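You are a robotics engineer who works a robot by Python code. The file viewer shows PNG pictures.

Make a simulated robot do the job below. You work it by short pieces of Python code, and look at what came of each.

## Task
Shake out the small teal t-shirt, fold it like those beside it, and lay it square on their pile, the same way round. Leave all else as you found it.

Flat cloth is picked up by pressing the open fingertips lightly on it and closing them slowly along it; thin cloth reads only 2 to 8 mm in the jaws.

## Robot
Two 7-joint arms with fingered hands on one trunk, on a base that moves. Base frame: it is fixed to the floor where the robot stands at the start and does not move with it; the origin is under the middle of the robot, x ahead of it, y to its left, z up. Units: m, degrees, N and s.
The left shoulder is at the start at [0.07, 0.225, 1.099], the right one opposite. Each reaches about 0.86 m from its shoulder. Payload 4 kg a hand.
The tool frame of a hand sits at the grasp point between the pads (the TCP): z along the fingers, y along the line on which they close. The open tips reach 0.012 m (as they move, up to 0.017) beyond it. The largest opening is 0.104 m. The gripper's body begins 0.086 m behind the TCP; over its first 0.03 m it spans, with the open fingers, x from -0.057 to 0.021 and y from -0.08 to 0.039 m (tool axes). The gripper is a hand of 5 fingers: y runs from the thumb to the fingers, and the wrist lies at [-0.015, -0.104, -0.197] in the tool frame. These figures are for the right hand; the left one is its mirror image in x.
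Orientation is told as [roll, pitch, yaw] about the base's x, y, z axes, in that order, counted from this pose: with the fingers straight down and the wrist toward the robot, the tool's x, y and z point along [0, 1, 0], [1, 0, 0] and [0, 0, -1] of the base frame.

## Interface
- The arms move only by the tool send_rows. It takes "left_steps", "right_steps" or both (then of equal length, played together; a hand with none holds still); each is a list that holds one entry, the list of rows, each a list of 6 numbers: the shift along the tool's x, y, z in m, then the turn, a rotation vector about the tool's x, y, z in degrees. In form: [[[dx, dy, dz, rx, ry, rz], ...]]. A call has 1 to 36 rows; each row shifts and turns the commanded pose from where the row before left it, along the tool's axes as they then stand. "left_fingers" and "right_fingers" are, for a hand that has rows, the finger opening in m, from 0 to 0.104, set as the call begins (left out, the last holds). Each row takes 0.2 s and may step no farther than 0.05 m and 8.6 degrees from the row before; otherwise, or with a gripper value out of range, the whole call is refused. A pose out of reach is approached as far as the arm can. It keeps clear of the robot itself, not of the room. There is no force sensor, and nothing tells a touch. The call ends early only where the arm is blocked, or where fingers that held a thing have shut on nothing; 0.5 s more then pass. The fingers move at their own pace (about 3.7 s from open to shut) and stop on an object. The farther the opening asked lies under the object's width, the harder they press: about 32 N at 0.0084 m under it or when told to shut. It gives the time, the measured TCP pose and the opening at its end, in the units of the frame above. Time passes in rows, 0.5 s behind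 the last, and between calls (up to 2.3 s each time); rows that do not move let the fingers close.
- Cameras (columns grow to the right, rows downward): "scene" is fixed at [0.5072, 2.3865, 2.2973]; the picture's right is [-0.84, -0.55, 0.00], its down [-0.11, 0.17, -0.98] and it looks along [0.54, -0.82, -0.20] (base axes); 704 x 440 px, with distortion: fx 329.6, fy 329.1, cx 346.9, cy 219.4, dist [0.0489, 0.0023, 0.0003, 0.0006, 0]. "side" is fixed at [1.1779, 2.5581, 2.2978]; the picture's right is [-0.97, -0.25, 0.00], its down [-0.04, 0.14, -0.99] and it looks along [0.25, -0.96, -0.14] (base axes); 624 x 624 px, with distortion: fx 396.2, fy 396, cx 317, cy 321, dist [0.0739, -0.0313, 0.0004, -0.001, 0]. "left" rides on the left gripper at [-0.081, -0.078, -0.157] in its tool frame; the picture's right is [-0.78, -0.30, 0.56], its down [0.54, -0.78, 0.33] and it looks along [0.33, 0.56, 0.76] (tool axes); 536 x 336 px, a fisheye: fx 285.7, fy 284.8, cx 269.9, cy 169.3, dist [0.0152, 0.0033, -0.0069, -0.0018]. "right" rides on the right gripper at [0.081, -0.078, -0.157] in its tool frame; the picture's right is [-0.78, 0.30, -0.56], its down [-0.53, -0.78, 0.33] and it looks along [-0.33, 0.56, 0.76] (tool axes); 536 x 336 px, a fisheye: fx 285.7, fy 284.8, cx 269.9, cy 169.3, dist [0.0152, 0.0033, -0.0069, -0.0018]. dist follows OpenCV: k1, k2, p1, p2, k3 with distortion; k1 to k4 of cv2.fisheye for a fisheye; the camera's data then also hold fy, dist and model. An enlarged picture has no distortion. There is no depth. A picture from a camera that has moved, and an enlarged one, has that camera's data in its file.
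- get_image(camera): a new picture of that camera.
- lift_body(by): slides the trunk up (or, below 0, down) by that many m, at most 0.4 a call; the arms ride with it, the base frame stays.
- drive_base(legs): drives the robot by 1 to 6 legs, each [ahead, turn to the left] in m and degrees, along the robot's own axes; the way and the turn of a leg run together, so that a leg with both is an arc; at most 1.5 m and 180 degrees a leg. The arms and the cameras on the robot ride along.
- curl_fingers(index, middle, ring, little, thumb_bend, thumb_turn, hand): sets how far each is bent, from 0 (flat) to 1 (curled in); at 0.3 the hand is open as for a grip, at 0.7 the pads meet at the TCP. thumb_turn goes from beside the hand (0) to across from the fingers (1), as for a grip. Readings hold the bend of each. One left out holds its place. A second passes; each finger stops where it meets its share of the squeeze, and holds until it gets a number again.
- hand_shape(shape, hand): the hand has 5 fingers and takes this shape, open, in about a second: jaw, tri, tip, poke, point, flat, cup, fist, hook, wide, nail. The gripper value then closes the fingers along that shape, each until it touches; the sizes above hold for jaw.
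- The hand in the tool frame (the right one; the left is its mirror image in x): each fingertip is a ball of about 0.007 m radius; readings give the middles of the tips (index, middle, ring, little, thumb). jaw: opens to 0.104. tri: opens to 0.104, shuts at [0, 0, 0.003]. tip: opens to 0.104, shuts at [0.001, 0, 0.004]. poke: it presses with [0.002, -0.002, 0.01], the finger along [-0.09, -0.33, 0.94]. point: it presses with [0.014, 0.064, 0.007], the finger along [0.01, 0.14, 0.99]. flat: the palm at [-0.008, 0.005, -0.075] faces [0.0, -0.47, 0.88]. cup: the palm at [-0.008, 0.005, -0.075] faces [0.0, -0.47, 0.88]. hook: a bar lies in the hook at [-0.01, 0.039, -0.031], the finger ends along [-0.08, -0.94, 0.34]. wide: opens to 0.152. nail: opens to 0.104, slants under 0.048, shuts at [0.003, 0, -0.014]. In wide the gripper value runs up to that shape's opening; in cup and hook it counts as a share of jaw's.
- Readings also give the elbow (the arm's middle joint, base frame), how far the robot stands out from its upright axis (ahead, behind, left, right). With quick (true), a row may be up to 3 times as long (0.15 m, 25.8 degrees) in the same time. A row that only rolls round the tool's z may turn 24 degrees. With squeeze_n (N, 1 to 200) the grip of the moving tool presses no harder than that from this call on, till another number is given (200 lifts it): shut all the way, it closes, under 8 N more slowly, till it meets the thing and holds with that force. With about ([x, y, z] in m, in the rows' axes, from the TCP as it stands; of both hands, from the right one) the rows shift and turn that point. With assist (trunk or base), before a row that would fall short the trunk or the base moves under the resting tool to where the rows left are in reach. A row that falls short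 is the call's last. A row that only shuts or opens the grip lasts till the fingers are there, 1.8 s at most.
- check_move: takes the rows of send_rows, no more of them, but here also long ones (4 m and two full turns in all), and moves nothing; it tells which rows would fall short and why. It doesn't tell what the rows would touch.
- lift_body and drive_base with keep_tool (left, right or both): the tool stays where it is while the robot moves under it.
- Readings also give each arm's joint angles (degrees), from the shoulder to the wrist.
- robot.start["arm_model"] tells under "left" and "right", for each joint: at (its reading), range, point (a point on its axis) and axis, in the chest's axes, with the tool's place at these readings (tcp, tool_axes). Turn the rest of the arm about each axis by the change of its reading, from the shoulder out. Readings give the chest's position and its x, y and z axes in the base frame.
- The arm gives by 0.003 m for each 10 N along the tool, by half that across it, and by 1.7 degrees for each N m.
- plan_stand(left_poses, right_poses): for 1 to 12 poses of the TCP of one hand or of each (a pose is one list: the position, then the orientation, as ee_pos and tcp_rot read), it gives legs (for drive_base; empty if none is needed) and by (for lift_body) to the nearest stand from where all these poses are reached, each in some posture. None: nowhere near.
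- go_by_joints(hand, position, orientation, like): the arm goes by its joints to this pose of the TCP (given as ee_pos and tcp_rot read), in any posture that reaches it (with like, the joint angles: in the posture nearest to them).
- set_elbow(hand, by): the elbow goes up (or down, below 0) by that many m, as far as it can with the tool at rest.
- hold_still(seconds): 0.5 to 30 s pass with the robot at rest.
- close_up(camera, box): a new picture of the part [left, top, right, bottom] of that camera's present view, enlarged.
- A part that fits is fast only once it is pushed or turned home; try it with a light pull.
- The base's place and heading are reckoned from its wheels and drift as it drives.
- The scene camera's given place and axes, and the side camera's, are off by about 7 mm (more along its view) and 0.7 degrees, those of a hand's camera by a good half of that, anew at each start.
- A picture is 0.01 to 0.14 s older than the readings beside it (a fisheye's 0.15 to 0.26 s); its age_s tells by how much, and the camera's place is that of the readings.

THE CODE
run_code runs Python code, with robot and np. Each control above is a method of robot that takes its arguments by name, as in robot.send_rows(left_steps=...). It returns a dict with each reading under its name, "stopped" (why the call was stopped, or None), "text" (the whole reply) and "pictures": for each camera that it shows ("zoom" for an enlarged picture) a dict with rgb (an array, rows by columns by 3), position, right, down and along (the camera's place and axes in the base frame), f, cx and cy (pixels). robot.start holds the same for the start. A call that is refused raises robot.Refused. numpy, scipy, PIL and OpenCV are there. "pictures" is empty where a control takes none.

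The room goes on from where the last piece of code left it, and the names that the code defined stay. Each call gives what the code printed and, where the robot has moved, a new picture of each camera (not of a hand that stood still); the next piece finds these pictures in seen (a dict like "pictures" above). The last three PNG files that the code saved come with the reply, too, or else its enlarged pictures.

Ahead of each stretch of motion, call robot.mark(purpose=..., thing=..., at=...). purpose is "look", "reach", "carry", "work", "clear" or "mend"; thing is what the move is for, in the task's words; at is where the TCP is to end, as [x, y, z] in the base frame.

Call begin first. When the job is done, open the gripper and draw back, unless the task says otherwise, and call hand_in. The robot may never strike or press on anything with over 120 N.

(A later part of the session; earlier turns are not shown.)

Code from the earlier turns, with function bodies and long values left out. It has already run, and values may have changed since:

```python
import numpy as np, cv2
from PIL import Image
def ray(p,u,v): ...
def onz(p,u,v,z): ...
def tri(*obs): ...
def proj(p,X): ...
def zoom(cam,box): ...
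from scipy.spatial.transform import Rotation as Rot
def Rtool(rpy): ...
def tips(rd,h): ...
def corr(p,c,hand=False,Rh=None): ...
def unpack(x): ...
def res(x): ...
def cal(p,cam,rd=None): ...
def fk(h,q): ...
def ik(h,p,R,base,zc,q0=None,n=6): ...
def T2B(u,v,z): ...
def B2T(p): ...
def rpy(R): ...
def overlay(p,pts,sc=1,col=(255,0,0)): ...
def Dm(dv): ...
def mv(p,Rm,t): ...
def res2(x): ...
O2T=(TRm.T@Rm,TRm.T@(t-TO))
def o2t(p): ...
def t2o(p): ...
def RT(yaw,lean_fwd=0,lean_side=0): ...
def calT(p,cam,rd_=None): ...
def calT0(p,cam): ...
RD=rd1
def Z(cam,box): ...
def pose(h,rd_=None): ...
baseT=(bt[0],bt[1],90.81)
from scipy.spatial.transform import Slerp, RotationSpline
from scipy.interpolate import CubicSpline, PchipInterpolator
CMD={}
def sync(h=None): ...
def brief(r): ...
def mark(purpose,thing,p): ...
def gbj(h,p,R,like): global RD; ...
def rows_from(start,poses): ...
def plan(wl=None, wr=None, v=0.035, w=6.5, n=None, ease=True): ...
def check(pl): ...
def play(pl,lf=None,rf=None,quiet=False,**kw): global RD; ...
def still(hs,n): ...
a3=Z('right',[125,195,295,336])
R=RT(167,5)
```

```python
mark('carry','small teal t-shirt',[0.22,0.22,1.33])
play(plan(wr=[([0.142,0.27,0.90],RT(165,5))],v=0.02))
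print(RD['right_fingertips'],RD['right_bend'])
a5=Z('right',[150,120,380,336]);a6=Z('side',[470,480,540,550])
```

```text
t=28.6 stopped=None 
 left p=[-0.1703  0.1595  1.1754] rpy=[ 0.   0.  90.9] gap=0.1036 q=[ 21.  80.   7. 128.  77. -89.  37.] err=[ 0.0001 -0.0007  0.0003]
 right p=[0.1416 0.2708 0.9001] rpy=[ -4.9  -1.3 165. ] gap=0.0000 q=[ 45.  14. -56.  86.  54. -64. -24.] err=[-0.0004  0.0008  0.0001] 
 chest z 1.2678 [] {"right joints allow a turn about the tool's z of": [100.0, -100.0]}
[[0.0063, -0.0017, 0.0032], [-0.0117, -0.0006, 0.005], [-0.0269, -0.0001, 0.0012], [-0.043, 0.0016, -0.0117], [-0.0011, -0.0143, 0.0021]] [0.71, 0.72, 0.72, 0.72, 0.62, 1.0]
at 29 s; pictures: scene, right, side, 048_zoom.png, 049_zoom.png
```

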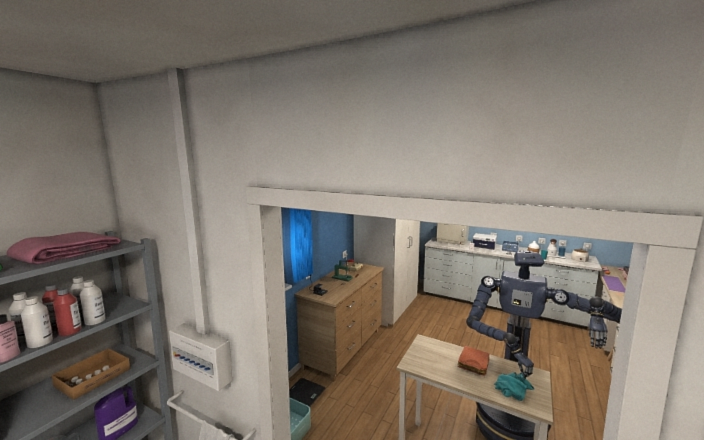

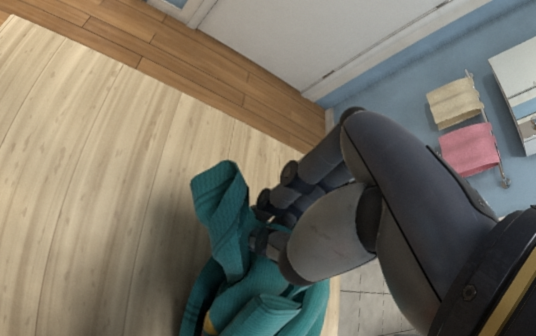

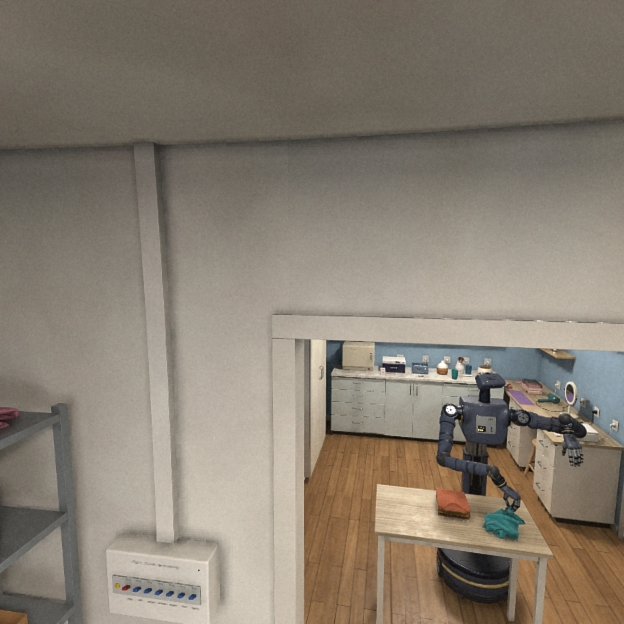

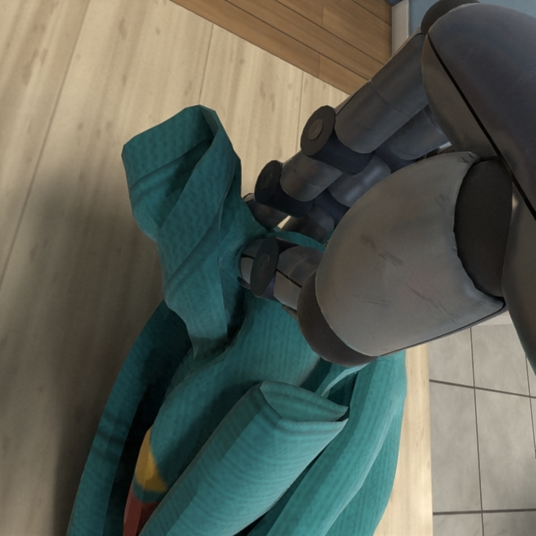

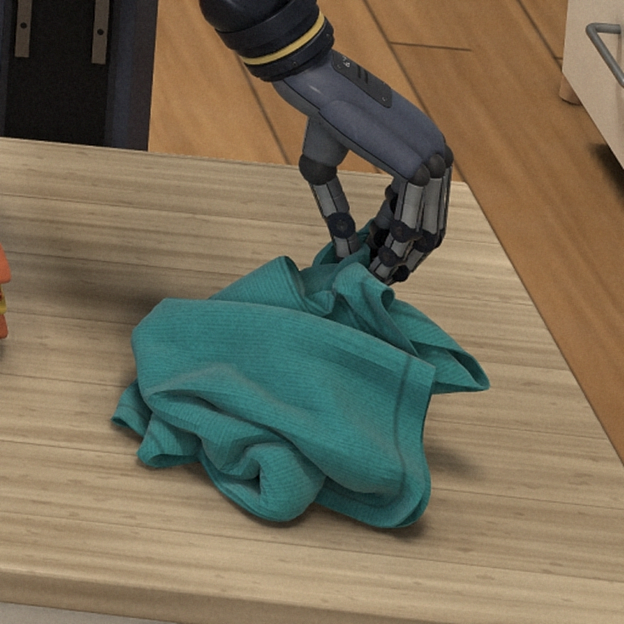

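```python
pl=plan(wr=[([0.16,0.27,1.05],RT(150,5)),([0.20,0.25,1.22],RT(125,10)),([0.23,0.24,1.36],RT(100,20))],v=0.03,w=5)
check(pl)
play(pl)
print(RD['right_fingertips'])
a6=Z('side',[430,410,560,550]);a7=Z('scene',[450,285,580,410])
```

```text
check 18 every row is in reach
right fingertips at the last pose, as now bent (base frame): [[0.689, 0.167, 1.356], [0.706, 0.174, 1.357], [0.72, 0.177, 1.361], [0.736, 0.178, 1.374], [0.699, 0.157, 1.353]]
t=32.6 stopped=None 
 left p=[-0.1701  0.1595  1.1754] rpy=[ 0.   0.  90.9] gap=0.1036 q=[ 21.  80.   7. 128.  77. -89.  37.] err=[ 0.0003 -0.0007  0.0003]
 right p=[0.2297 0.2402 1.36  ] rpy=[ -3.7 -19.7 100.8] gap=0.0000 q=[ 110.   25.  -65.  111.   62. -102.   67.] err=[-0.0003  0.0002  0.    ] 
 chest z 1.2674 [] {"right joints allow a turn about the tool's z of": [140.0, -180.0]}
[[0.0063, -0.0017, 0.0032], [-0.012, 0.0009, 0.0034], [-0.0269, -0.0001, 0.0012], [-0.043, 0.0016, -0.0117], [-0.0026, -0.014, 0.0025]]
at 33 s; pictures: scene, right, side, 053_zoom.png, 054_zoom.png
```

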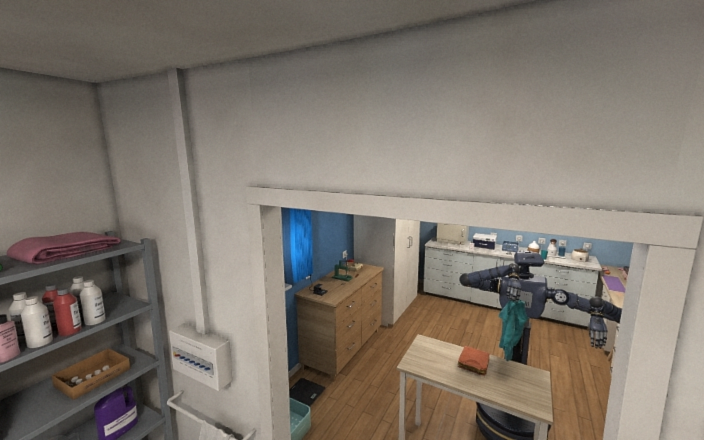

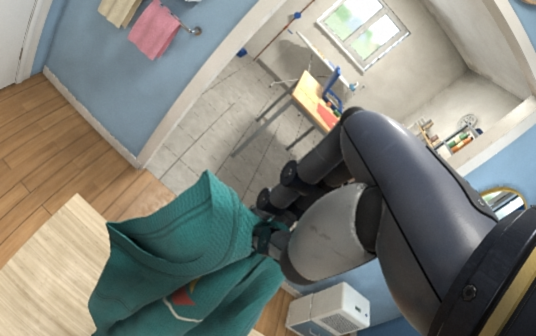

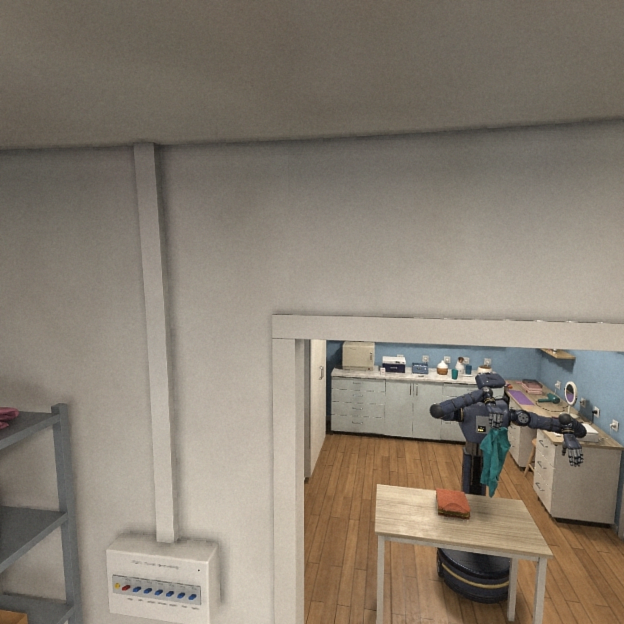

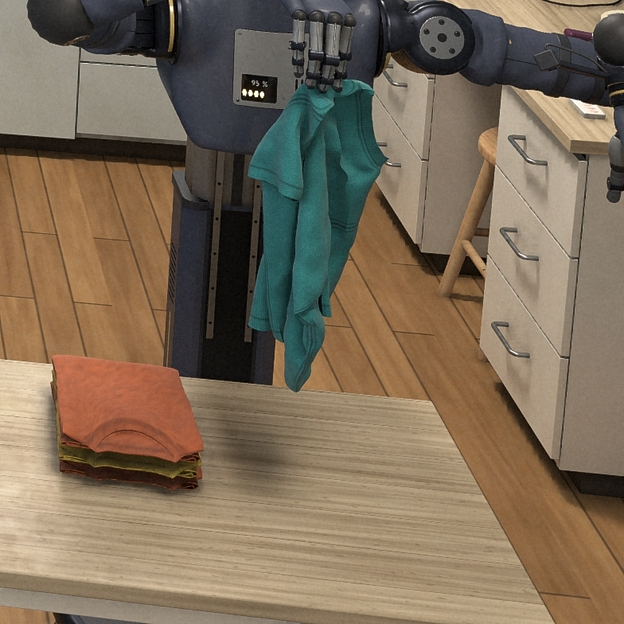

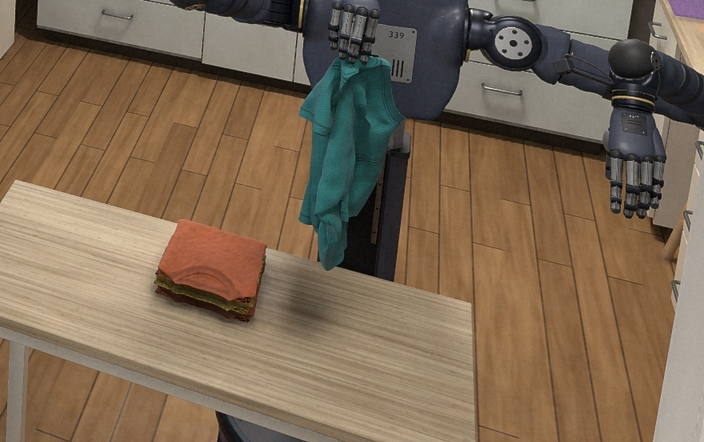

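```python
b1=Z('side',[465,420,535,500]);b2=Z('scene',[485,296,545,356]);b3=Z('right',[70,150,300,336])
bl=calT(robot.get_image(camera='left')['pictures']['left'],'left')
print(proj(bl,[[0.2,0.2,1.25],[0.2,0.2,1.0]]))
```

```text
[[561.4813 -97.6283]
 [561.4861  65.4602]]
at 35 s; pictures: 056_zoom.png, 057_zoom.png, 058_zoom.png
```

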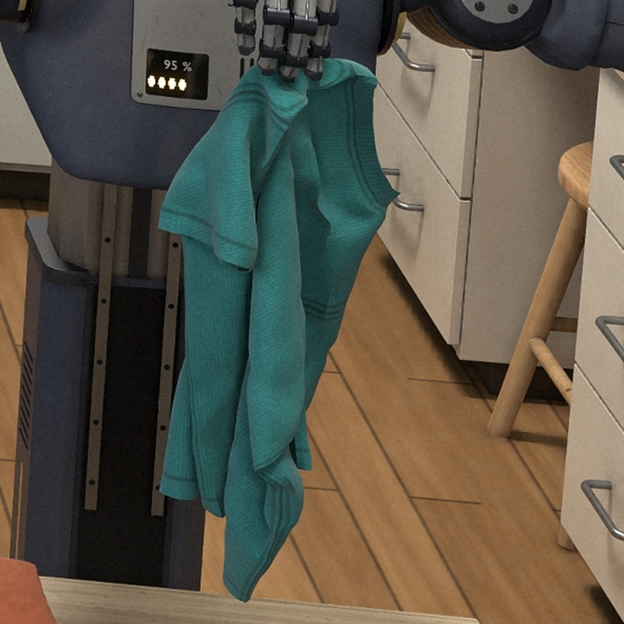

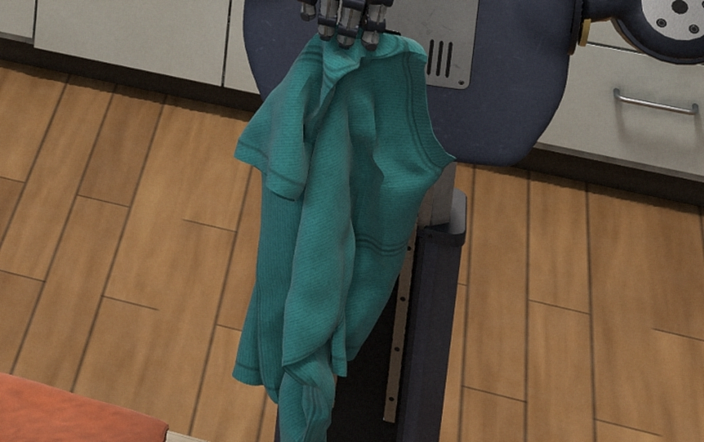

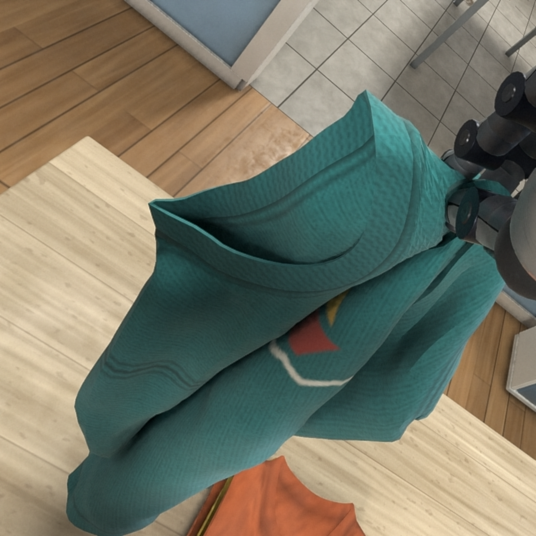

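```python
N2=tri((b1,398,194),(b2,456,159),(b3,150,203));N1=tri((b1,376,82),(b2,423,50),(b3,366,90));S2=tri((b1,341,316),(b2,404,252),(b3,98,362))
print('neck2',N2,'\nneck1',N1,'\nseam2',S2)
print('sleeve seam inner',tri((b1,305,309),(b2,356,243)),tri((b1,305,309),(b2,356,243),(b3,195,385)))
print('cuff R',tri((b1,159,228),(b2,235,156)),tri((b1,252,268),(b2,298,200)))
print('hem',tri((b1,161,492),(b2,233,376)),'cuffL',tri((b1,310,469),(b2,346,376)))
print(np.linalg.norm(N1[0]-N2[0]),np.linalg.norm(S2[0]-N2[0]))
G=o2t(RD['right_ee_pos'])+pose('right')[1]@np.array([0,-0.008,0.003]);print(G,np.linalg.norm(G-N1[0]))
```

```text
neck2 (array([0.1516, 0.2174, 1.2565]), [0.0009730908581342485, 0.001430744149140189, 0.000629376680786644]) 
neck1 (array([0.1826, 0.2429, 1.3563]), [0.002748906771988921, 0.0028944515973690107, 0.00031984162937658423]) 
seam2 (array([0.1813, 0.1964, 1.1484]), [0.0019974427440298576, 0.0007028475272910553, 0.0018050601505614303])
sleeve seam inner (array([0.2183, 0.2442, 1.1729]), [0.001056967339224519, 0.0010569673392247857]) (array([0.2188, 0.2091, 1.1565]), [0.009884048641262954, 0.0024128941371477095, 0.01014019480504233])
cuff R (array([0.3198, 0.2264, 1.2198]), [0.0005144044538690126, 0.0005144044538685049]) (array([0.265 , 0.2743, 1.216 ]), [0.001237373462936964, 0.0012373734629370983])
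hem (array([0.305 , 0.2227, 1.0058]), [0.0008172243669345672, 0.0008172243669348692]) cuffL (array([0.2148, 0.2731, 1.0624]), [0.001022174247782435, 0.0010221742477825202])
0.10759531757477388 0.11405641205687977
[0.2311 0.2338 1.3545] 0.04942383334134791
at 35 s; pictures: none, as the robot has not moved
```

```python
def Rz(a): return Rot.from_euler('z',a,degrees=True).as_matrix()
RL=Rz(12)@RT(90,0,80)
g=np.array([0.184,0.211,1.203])
print(ik('left',g,RL,baseT,1.268,q0=RD['left_joint angles'],n=1))
mark('reach','small teal t-shirt',g)
pl=plan(wl=[(g-0.075*RL[:,2],RL)])
check(pl)
play(pl,lf=0.065)
c1=Z('left',[130,20,400,300]);c2=Z('side',[465,410,555,500])
```

```text
(array([ 24.6719,  27.5109, -25.5579, 137.2237,  31.6113, -56.9445,  99.4282]), np.float64(0.0005915894443210756), 6.776303568949686, array([-0.1701, -0.0589,  1.0061]))
check 14 every row is in reach
left fingertips at the last pose, as now bent (base frame): [[0.568, 0.169, 1.222], [0.566, 0.169, 1.205], [0.559, 0.168, 1.189], [0.54, 0.159, 1.178], [0.601, 0.057, 1.216]]
t=37.8 stopped=None 
 left p=[0.1124 0.1945 1.2161] rpy=[-79.9  -0.3 102. ] gap=0.0660 q=[ 16.  32.  -7. 141.  50. -58.  89.] err=[ 0.0007 -0.0012  0.0001]
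 right p=[0.2296 0.2404 1.3604] rpy=[ -3.7 -19.7 100.9] gap=0.0000 q=[ 110.   25.  -65.  111.   62. -102.   67.] err=[-0.0004  0.0004  0.0004] 
 chest z 1.2691 [] {"left joints allow a turn about the tool's z of": [40.0, -90.0]}
at 38 s; pictures: scene, left, side, 062_zoom.png, 063_zoom.png
```

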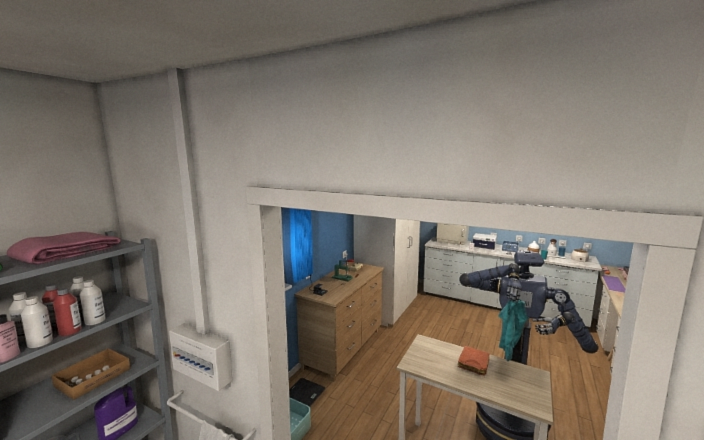

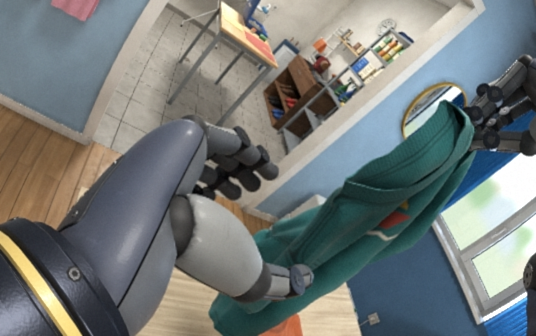

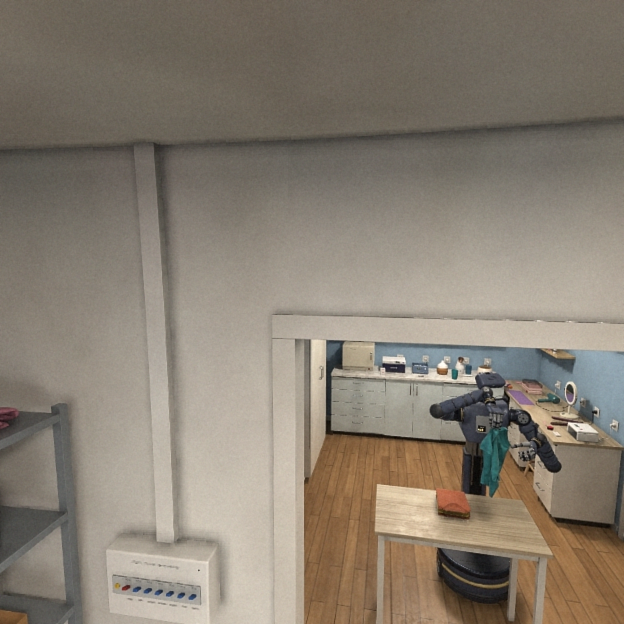

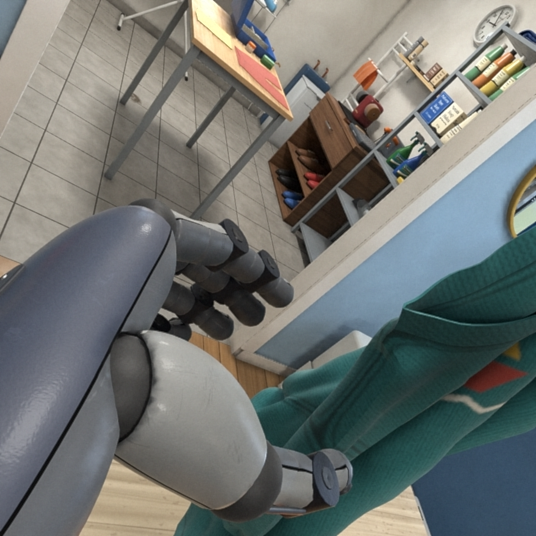

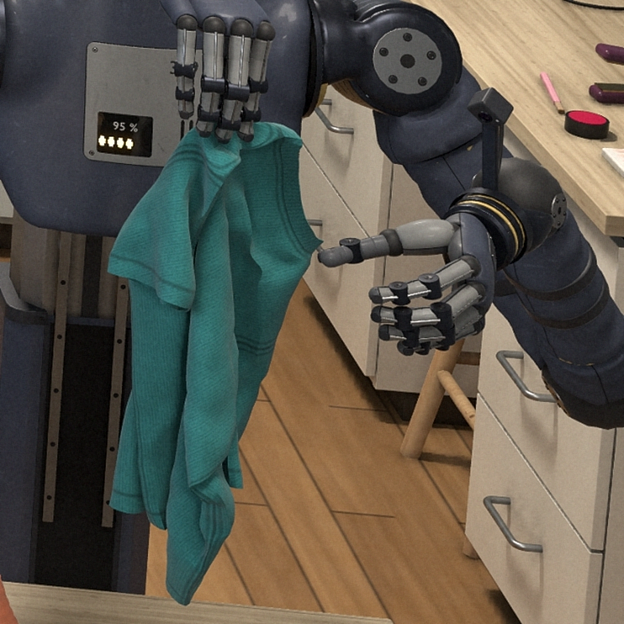

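```python
print(tri((c1,403,308),(c2,323,243)), tri((c1,403,308),(b3,150,203)))
pts=[N2[0],S2[0],(N2[0]+S2[0])/2,g,g+0.039*RL[:,1],g-0.039*RL[:,1]]
Image.fromarray(np.hstack([overlay(c1,pts),cv2.resize(overlay(c2,pts),(536,536)),overlay(b3,pts)])).save('a.png')
```

```text
(array([0.1511, 0.2174, 1.2574]), [0.0004997117557481638, 0.0004997117557478355]) (array([0.1522, 0.2174, 1.2573]), [0.0002907185112961066, 0.00029071851129594523])
at 38 s; pictures: a.png
```

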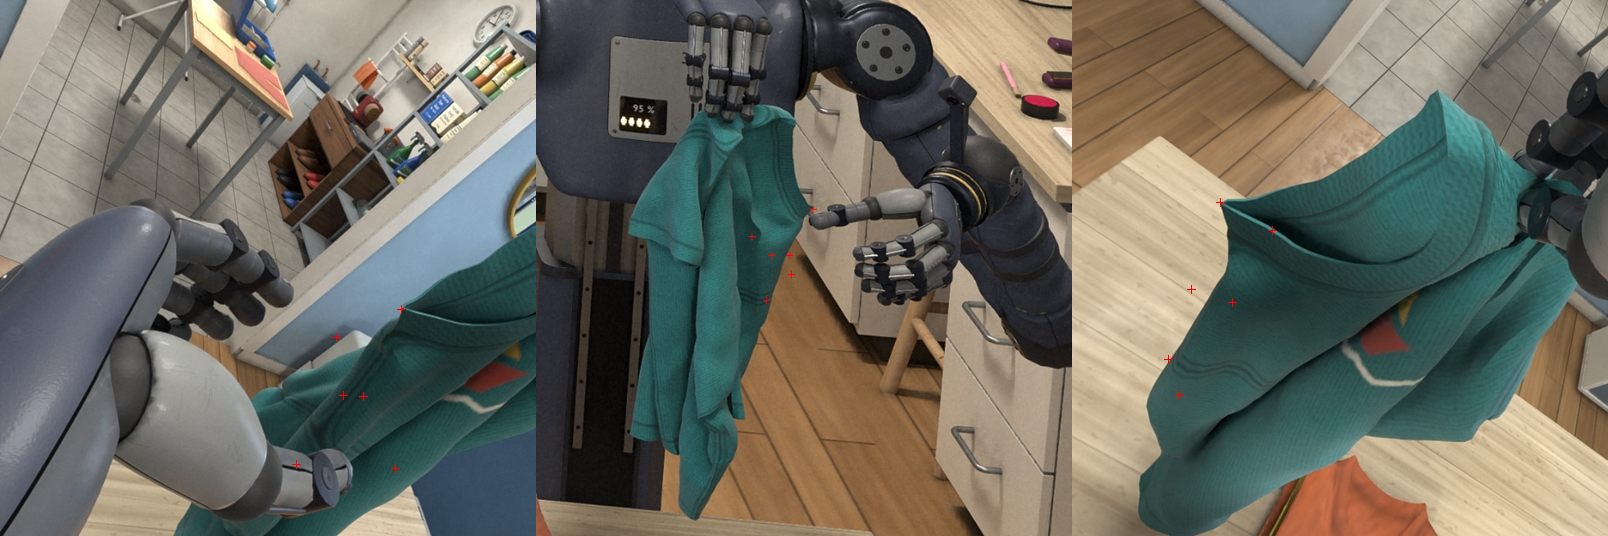

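```python
g=np.array([0.188,0.211,1.205])
pl=plan(wl=[(g,RL)],v=0.018)
play(pl,lf=0.045,quiet=True)
play(still(['left'],1),lf=0.0)
print(RD['left_fingertips'],RD['left_bend'])
c1=Z('left',[200,100,420,300]);c2=Z('side',[465,410,555,500])
```

```text
t=41.7 stopped=None 
 left p=[0.1887 0.2099 1.2053] rpy=[-79.8  -0.3 102.1] gap=0.0000 q=[ 22.  20. -21. 138.  32. -62.  92.] err=[ 0.0007 -0.0011  0.0003]
 right p=[0.2297 0.2403 1.3604] rpy=[ -3.7 -19.7 100.8] gap=0.0000 q=[ 110.   25.  -65.  111.   62. -102.   67.] err=[-0.0003  0.0003  0.0004] 
 chest z 1.2691 [] {"left joints allow a turn about the tool's z of": [350.0, -90.0]}
[[-0.0069, 0.0037, 0.0051], [0.0118, 0.0016, 0.0045], [0.0276, -0.0013, 0.0006], [0.0424, 0.0016, -0.0113], [0.0004, -0.0052, 0.004]] [0.69, 0.71, 0.72, 0.72, 0.7, 1.0]
at 42 s; pictures: scene, left, side, 067_zoom.png, 068_zoom.png
```

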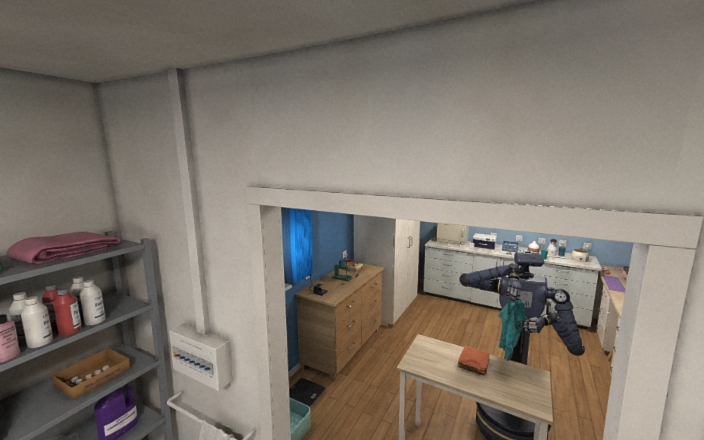

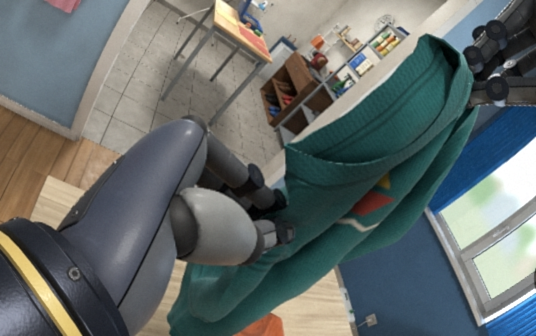

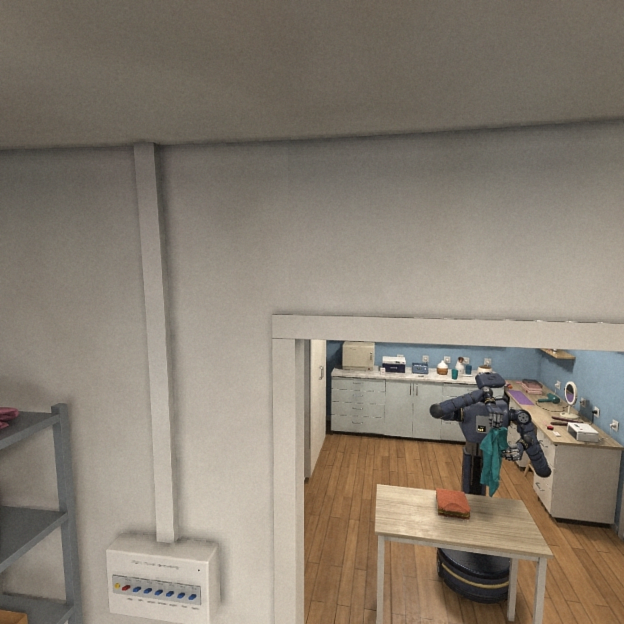

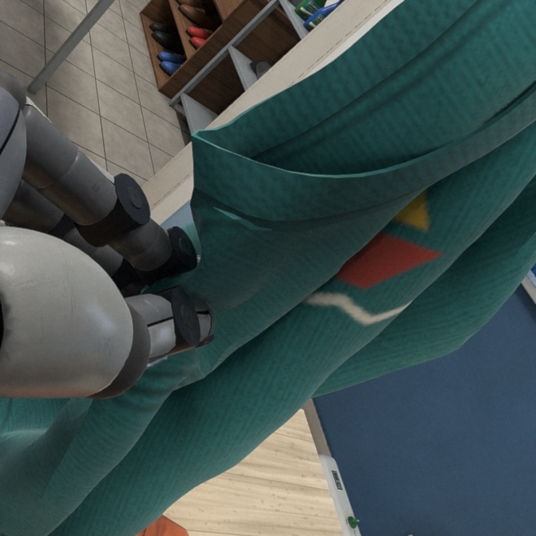

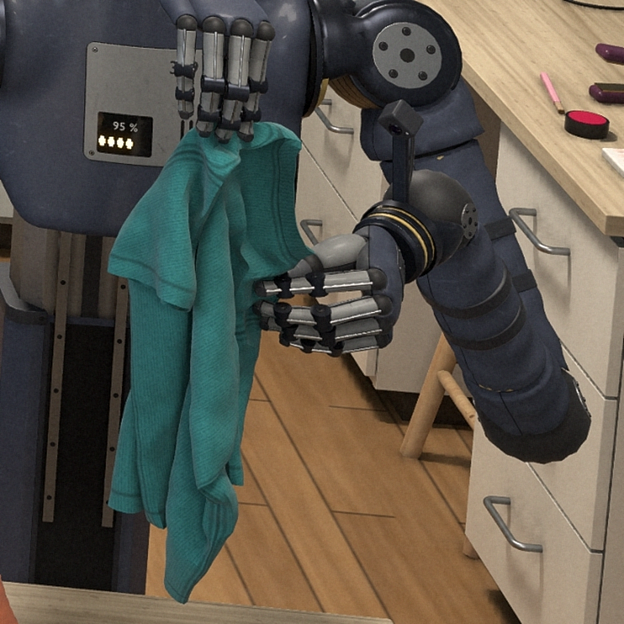

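```python
mark('work','small teal t-shirt',[0.08,0.30,1.33])
pl=plan(wl=[([0.12,0.25,1.25],RT(95,10,48)),([0.08,0.30,1.33],RT(90,20,15))],wr=[([0.255,0.27,1.35],RT(95,20,-8)),([0.26,0.30,1.33],RT(90,20,-15))],v=0.03,w=6)
check(pl)
play(pl)
d1=Z('side',[450,410,560,530]);d2=Z('scene',[460,290,570,390])
```

```text
check 13 every row is in reach
left fingertips at the last pose, as now bent (base frame): [[0.547, 0.219, 1.329], [0.53, 0.216, 1.324], [0.514, 0.212, 1.323], [0.497, 0.21, 1.332], [0.542, 0.209, 1.325]]
right fingertips at the last pose, as now bent (base frame): [[0.712, 0.23, 1.328], [0.728, 0.237, 1.324], [0.744, 0.238, 1.323], [0.763, 0.238, 1.331], [0.722, 0.22, 1.324]]
t=44.8 stopped=None 
 left p=[0.081  0.2989 1.3303] rpy=[-14.7 -20.2  90.1] gap=0.0000 q=[  81.   31.  -38.  112.   49. -100.   57.] err=[ 0.001  -0.0011  0.0003]
 right p=[0.2592 0.301  1.3304] rpy=[ 15. -20.  90.] gap=0.0000 q=[ 98.  34. -61. 110.  56. -89.  73.] err=[-0.0008  0.001   0.0004] 
 chest z 1.2691 [] {"left joints allow a turn about the tool's z of": [200.0, -150.0], "right joints allow a turn about the tool's z of": [140.0, -210.0]}
at 45 s; pictures: scene, right, left, side, 072_zoom.png, 073_zoom.png
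```

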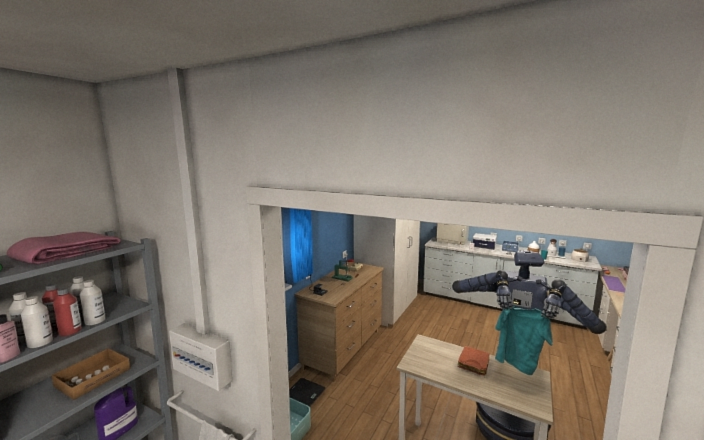

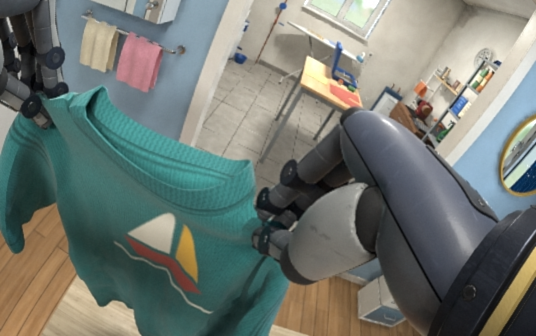

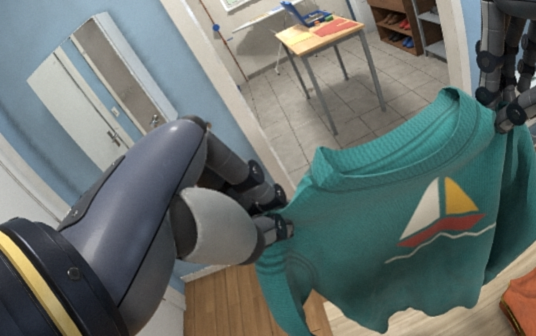

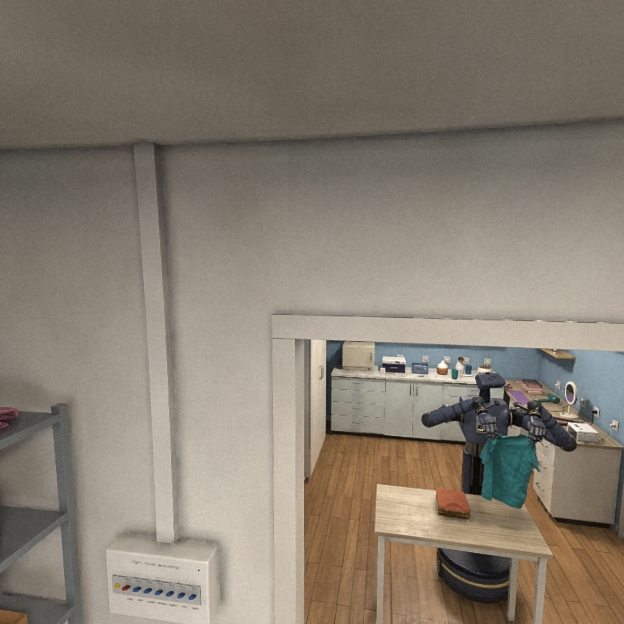

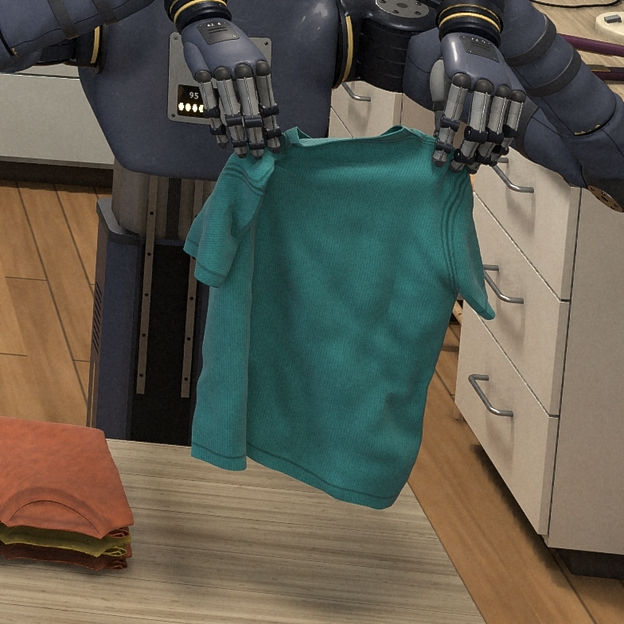

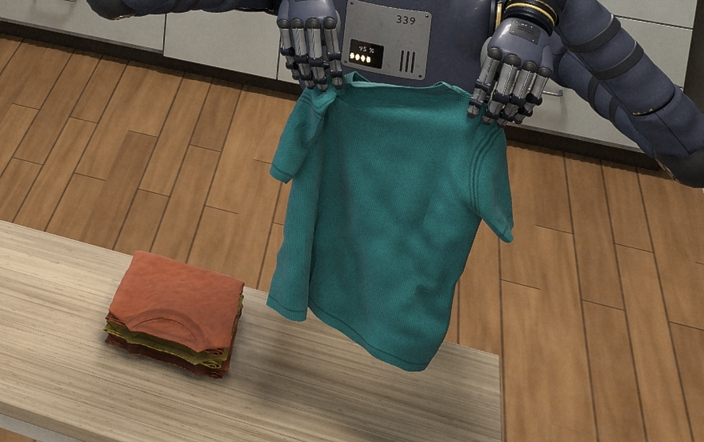

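```python
SL=calT(seen['left'],'left');SR=calT(seen['right'],'right')
for n,a,b in [('hemR',(191,455),(267,305)),('pleat',(246,469),(306,320)),('hemL',(388,508),(424,371)),('cuffL',(494,316),(512,239)),('armpitL',(459,293),(481,218)),('cuffR1',(183,249),(271,173)),('cuffR2',(220,287),(289,182)),('neckR',(297,127),(355,72))]:
    print(n,tri((d1,*a),(d2,*b)))
print('neck L',tri((SL,322,147),(SR,104,86)),'neck R',tri((SL,448,87),(SR,251,160)))
d3=Z('left',[240,190,536,336]);d4=Z('right',[0,90,300,336])
```

```text
hemR (array([0.3153, 0.3023, 0.9641]), [0.0014008075753459588, 0.0014008075753461078])
pleat (array([0.262 , 0.3177, 0.965 ]), [0.0002336019549420221, 0.000233601954941785])
hemL (array([0.1089, 0.2988, 0.9243]), [0.0004678221481601701, 0.0004678221481600204])
cuffL (array([0.0276, 0.3191, 1.167 ]), [0.00019486021846901408, 0.00019486021846882933])
armpitL (array([0.0659, 0.3261, 1.1917]), [0.0013832682906162468, 0.0013832682906165157])
cuffR1 (array([0.3289, 0.2774, 1.1764]), [0.015650921733055358, 0.015650921733055597])
cuffR2 (array([0.301 , 0.316 , 1.1722]), [0.00033442818207161603, 0.0003344281820718477])
neckR (array([0.2327, 0.3078, 1.3553]), [0.0014006295735221636, 0.0014006295735221107])
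neck L (array([0.1298, 0.3078, 1.3631]), [0.001748036644154909, 0.0017480366441552672]) neck R (array([0.2364, 0.3216, 1.3511]), [0.001616621062523273, 0.0016166210625235145])
at 47 s; pictures: 075_zoom.png, 076_zoom.png
```

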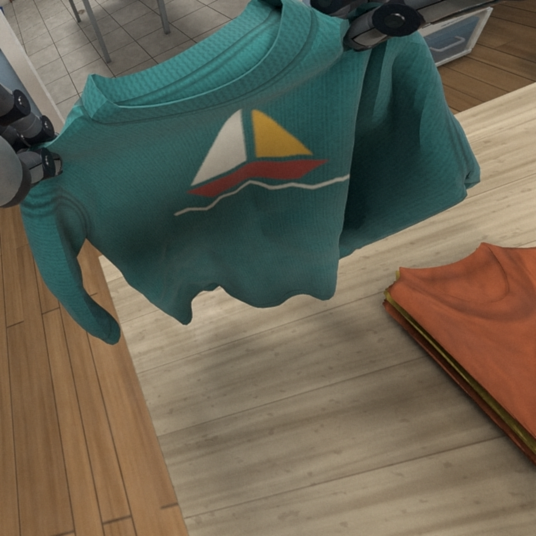

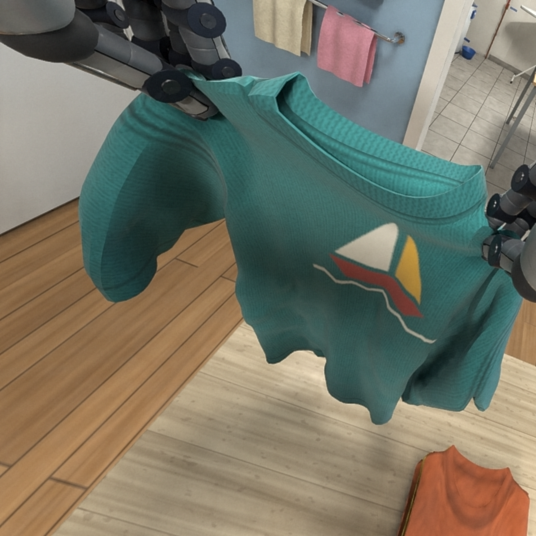

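```python
mark('work','small teal t-shirt',[0.08,0.33,1.33])
offs=[(0.02,0.05),(0.04,0.09),(-0.02,-0.035),(-0.02,-0.035),(0.04,0.09),(0.04,0.09),(-0.02,-0.035),(-0.02,-0.035),(0.04,0.09),(0.04,0.09),(-0.01,-0.03),(-0.01,-0.03),(0.0,-0.01),(0.01,0),(0.02,0),(0.03,0)]
pl={h:[(CMD[h][0]+np.array([s*0.002,dv,dz]),CMD[h][1]) for dv,dz in offs] for h,s in(('left',-1),('right',1))}
check(pl)
play(pl,quick=True)
d1=Z('side',[450,410,560,530]);d2=Z('scene',[460,290,570,390])
```

```text
check 16 every row is in reach
left fingertips at the last pose, as now bent (base frame): [[0.543, 0.25, 1.33], [0.524, 0.244, 1.324], [0.509, 0.242, 1.323], [0.492, 0.24, 1.332], [0.537, 0.239, 1.326]]
right fingertips at the last pose, as now bent (base frame): [[0.711, 0.261, 1.329], [0.727, 0.267, 1.323], [0.743, 0.268, 1.323], [0.762, 0.268, 1.331], [0.721, 0.251, 1.324]]
t=51.3 stopped=None 
 left p=[0.0789 0.3297 1.3301] rpy=[-14.9 -20.2  89.9] gap=0.0000 q=[ 81.  30. -38. 106.  48. -96.  53.] err=[ 0.0009 -0.0003  0.0001]
 right p=[0.2613 0.3316 1.3293] rpy=[ 15.  -19.9  90. ] gap=0.0000 q=[ 98.  33. -62. 105.  56. -86.  69.] err=[-0.0007  0.0016 -0.0007] 
 chest z 1.2676 [] {"left joints allow a turn about the tool's z of": [160.0, -150.0], "right joints allow a turn about the tool's z of": [140.0, -160.0]}
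at 51 s; pictures: scene, right, left, side, 079_zoom.png, 080_zoom.png
```

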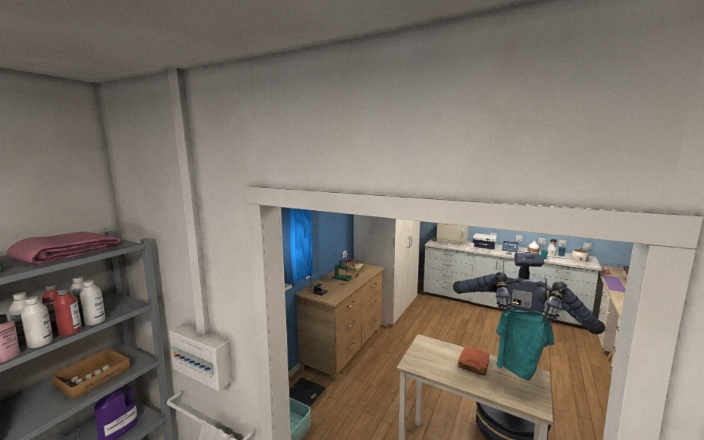

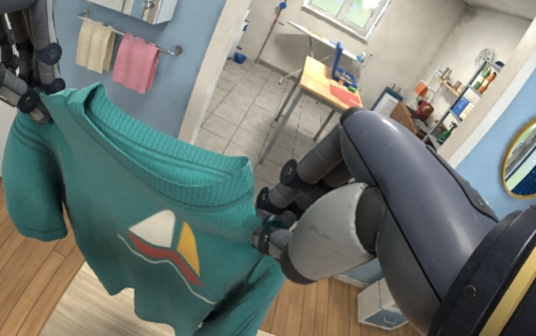

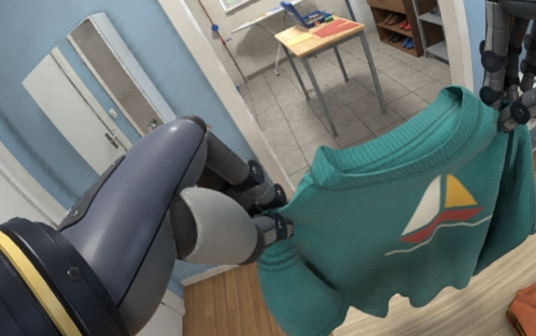

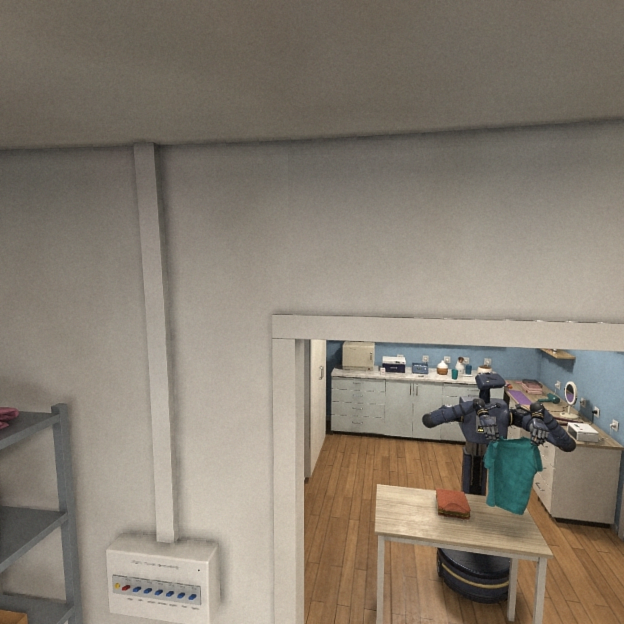

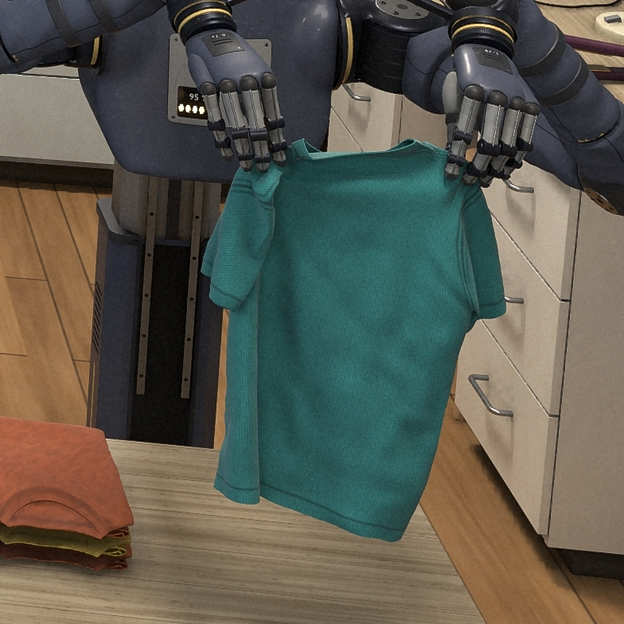

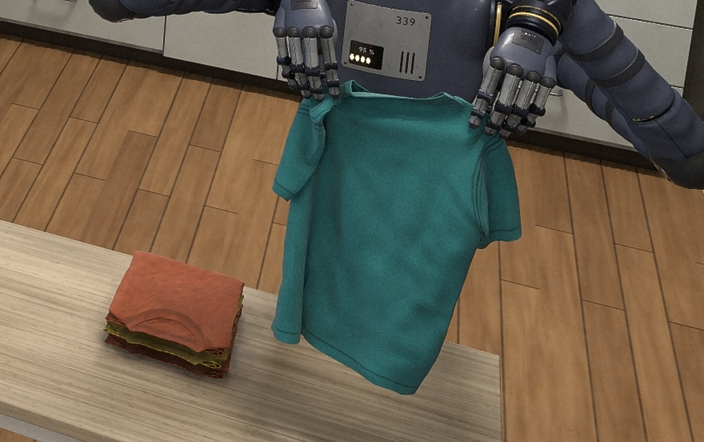

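```python
def RH_(h,yawin,lf,ls):
    # yawin: fingers turned inward; lf: forward lean; ls: inward lean
    s=1 if h=='left' else -1
    return Rot.from_euler('x',lf,degrees=True).as_matrix()@Rot.from_euler('y',-s*ls,degrees=True).as_matrix()@Rtool([0,0,90-s*yawin])
mark('carry','small teal t-shirt',[0.078,0.045,0.835])
pl=plan(wl=[([0.076,0.43,1.30],RH_('left',18,20,12)),([0.076,0.505,1.25],RH_('left',25,20,12))],wr=[([0.26,0.43,1.28],RH_('right',0,20,12)),([0.26,0.505,1.225],RH_('right',0,20,12))],v=0.028)
check(pl)
play(pl)
d1=Z('side',[455,430,575,560]);d2=Z('scene',[465,305,585,420])
```

```text
check 9 every row is in reach
left fingertips at the last pose, as now bent (base frame): [[0.525, 0.421, 1.249], [0.506, 0.423, 1.247], [0.491, 0.426, 1.249], [0.476, 0.43, 1.261], [0.516, 0.413, 1.246]]
right fingertips at the last pose, as now bent (base frame): [[0.692, 0.435, 1.223], [0.708, 0.441, 1.218], [0.724, 0.441, 1.219], [0.742, 0.441, 1.228], [0.702, 0.425, 1.219]]
t=53.6 stopped=None 
 left p=[0.0771 0.5041 1.2498] rpy=[ -2.1 -23.3  63.5] gap=0.0000 q=[ 80.  20. -42.  63.  57. -63.   1.] err=[ 0.0011 -0.0009 -0.0002]
 right p=[0.2586 0.5047 1.2252] rpy=[ 12.3 -19.7  90.1] gap=0.0000 q=[ 89.  20. -69.  68.  47. -61.  53.] err=[-0.0014 -0.0003  0.0002] 
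 chest z 1.2697 [] {"left joints allow a turn about the tool's z of": [40.0, -100.0], "right joints allow a turn about the tool's z of": [70.0, -70.0]}
at 54 s; pictures: scene, right, left, side, 084_zoom.png, 085_zoom.png
```

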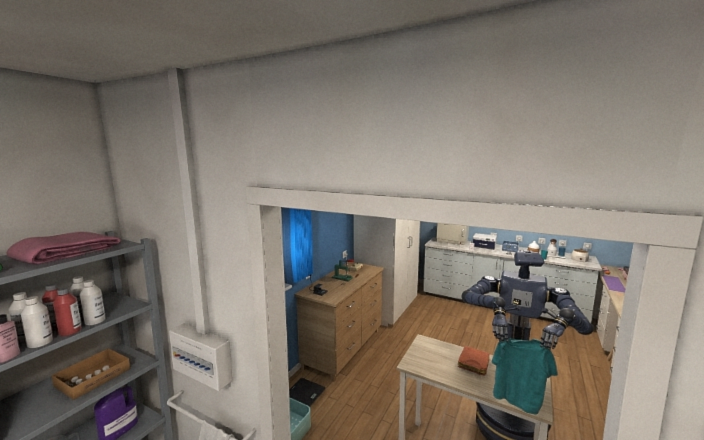

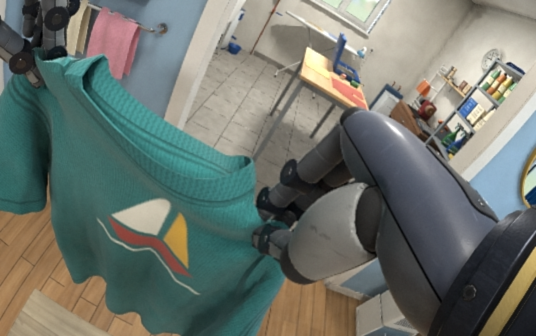

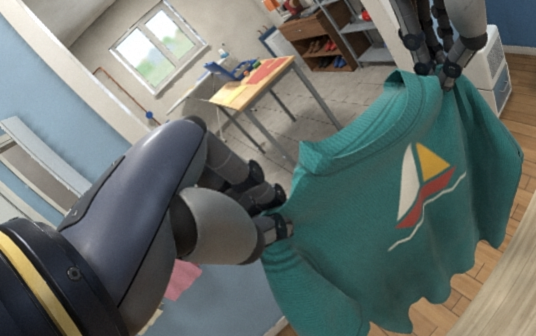

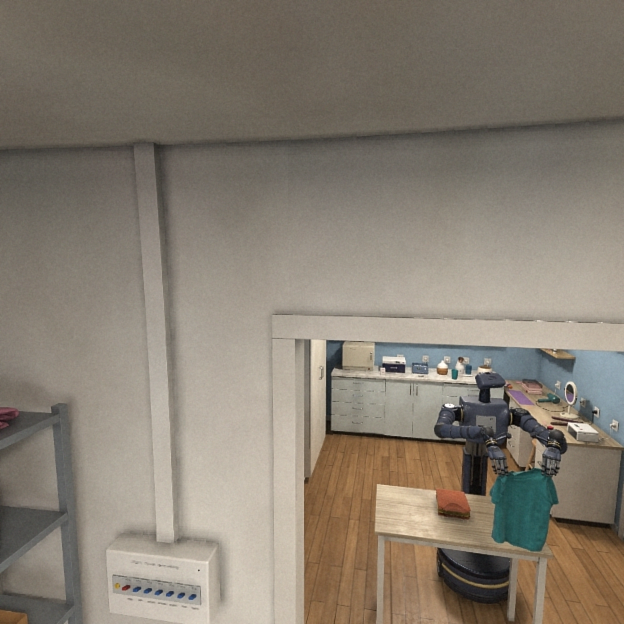

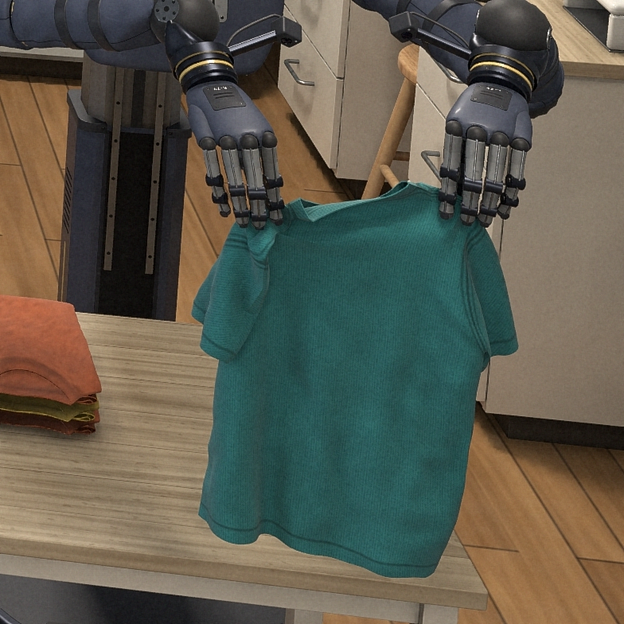

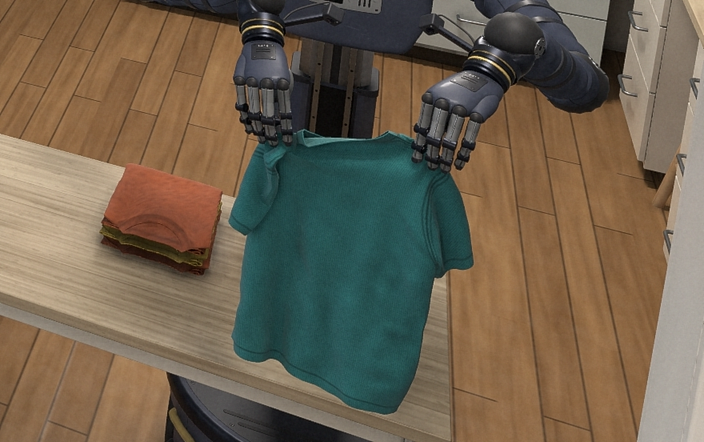

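```python
for n,a,b in [('hemR',(199,514),(232,338)),('hemL',(430,576),(395,412)),('cuffL',(519,350),(472,266)),('cuffR',(236,360),(246,235)),('armpitL',(483,370),(437,277))]:
    print(n,tri((d1,*a),(d2,*b)))
def laypath(uc):
    WL=[];WR=[]
    for v,z,lf,dv,dz in [(0.515,1.16,20,0,-0.025),(0.37,1.13,20,0.008,-0.024),(0.235,1.05,22,0.017,-0.018),(0.15,0.955,25,0.022,-0.012),(0.10,0.88,28,0.025,-0.005),(0.047,0.83,30,0.025,0)]:
        WL.append(([uc-0.093,v,z],RH_('left',20,lf,12)));WR.append(([uc+0.093,v+dv,z+dz],RH_('right',0,lf,12)))
    return WL,WR
WL,WR=laypath(0.165)
pl=plan(wl=WL,wr=WR,v=0.028)
check(pl)
```

```text
hemR (array([0.302 , 0.4901, 0.859 ]), [0.0016558632752505915, 0.0016558632752500023])
hemL (array([0.0766, 0.5232, 0.8437]), [0.001410643019397973, 0.0014106430193982999])
cuffL (array([0.007 , 0.513 , 1.1051]), [1.3940218838109667e-05, 1.3940218838441795e-05])
cuffR (array([0.2927, 0.5499, 1.0818]), [0.0025877263565210976, 0.0025877263565208296])
armpitL (array([0.0481, 0.5355, 1.0899]), [0.0019474545430018854, 0.0019474545430020898])
check 27 every row is in reach
left fingertips at the last pose, as now bent (base frame): [[0.566, -0.034, 0.829], [0.546, -0.033, 0.827], [0.531, -0.031, 0.829], [0.515, -0.031, 0.842], [0.557, -0.041, 0.825]]
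right fingertips at the last pose, as now bent (base frame): [[0.732, 0.004, 0.828], [0.749, 0.011, 0.824], [0.765, 0.011, 0.825], [0.783, 0.009, 0.833], [0.743, -0.005, 0.822]]
at 56 s; pictures: scene, side
```

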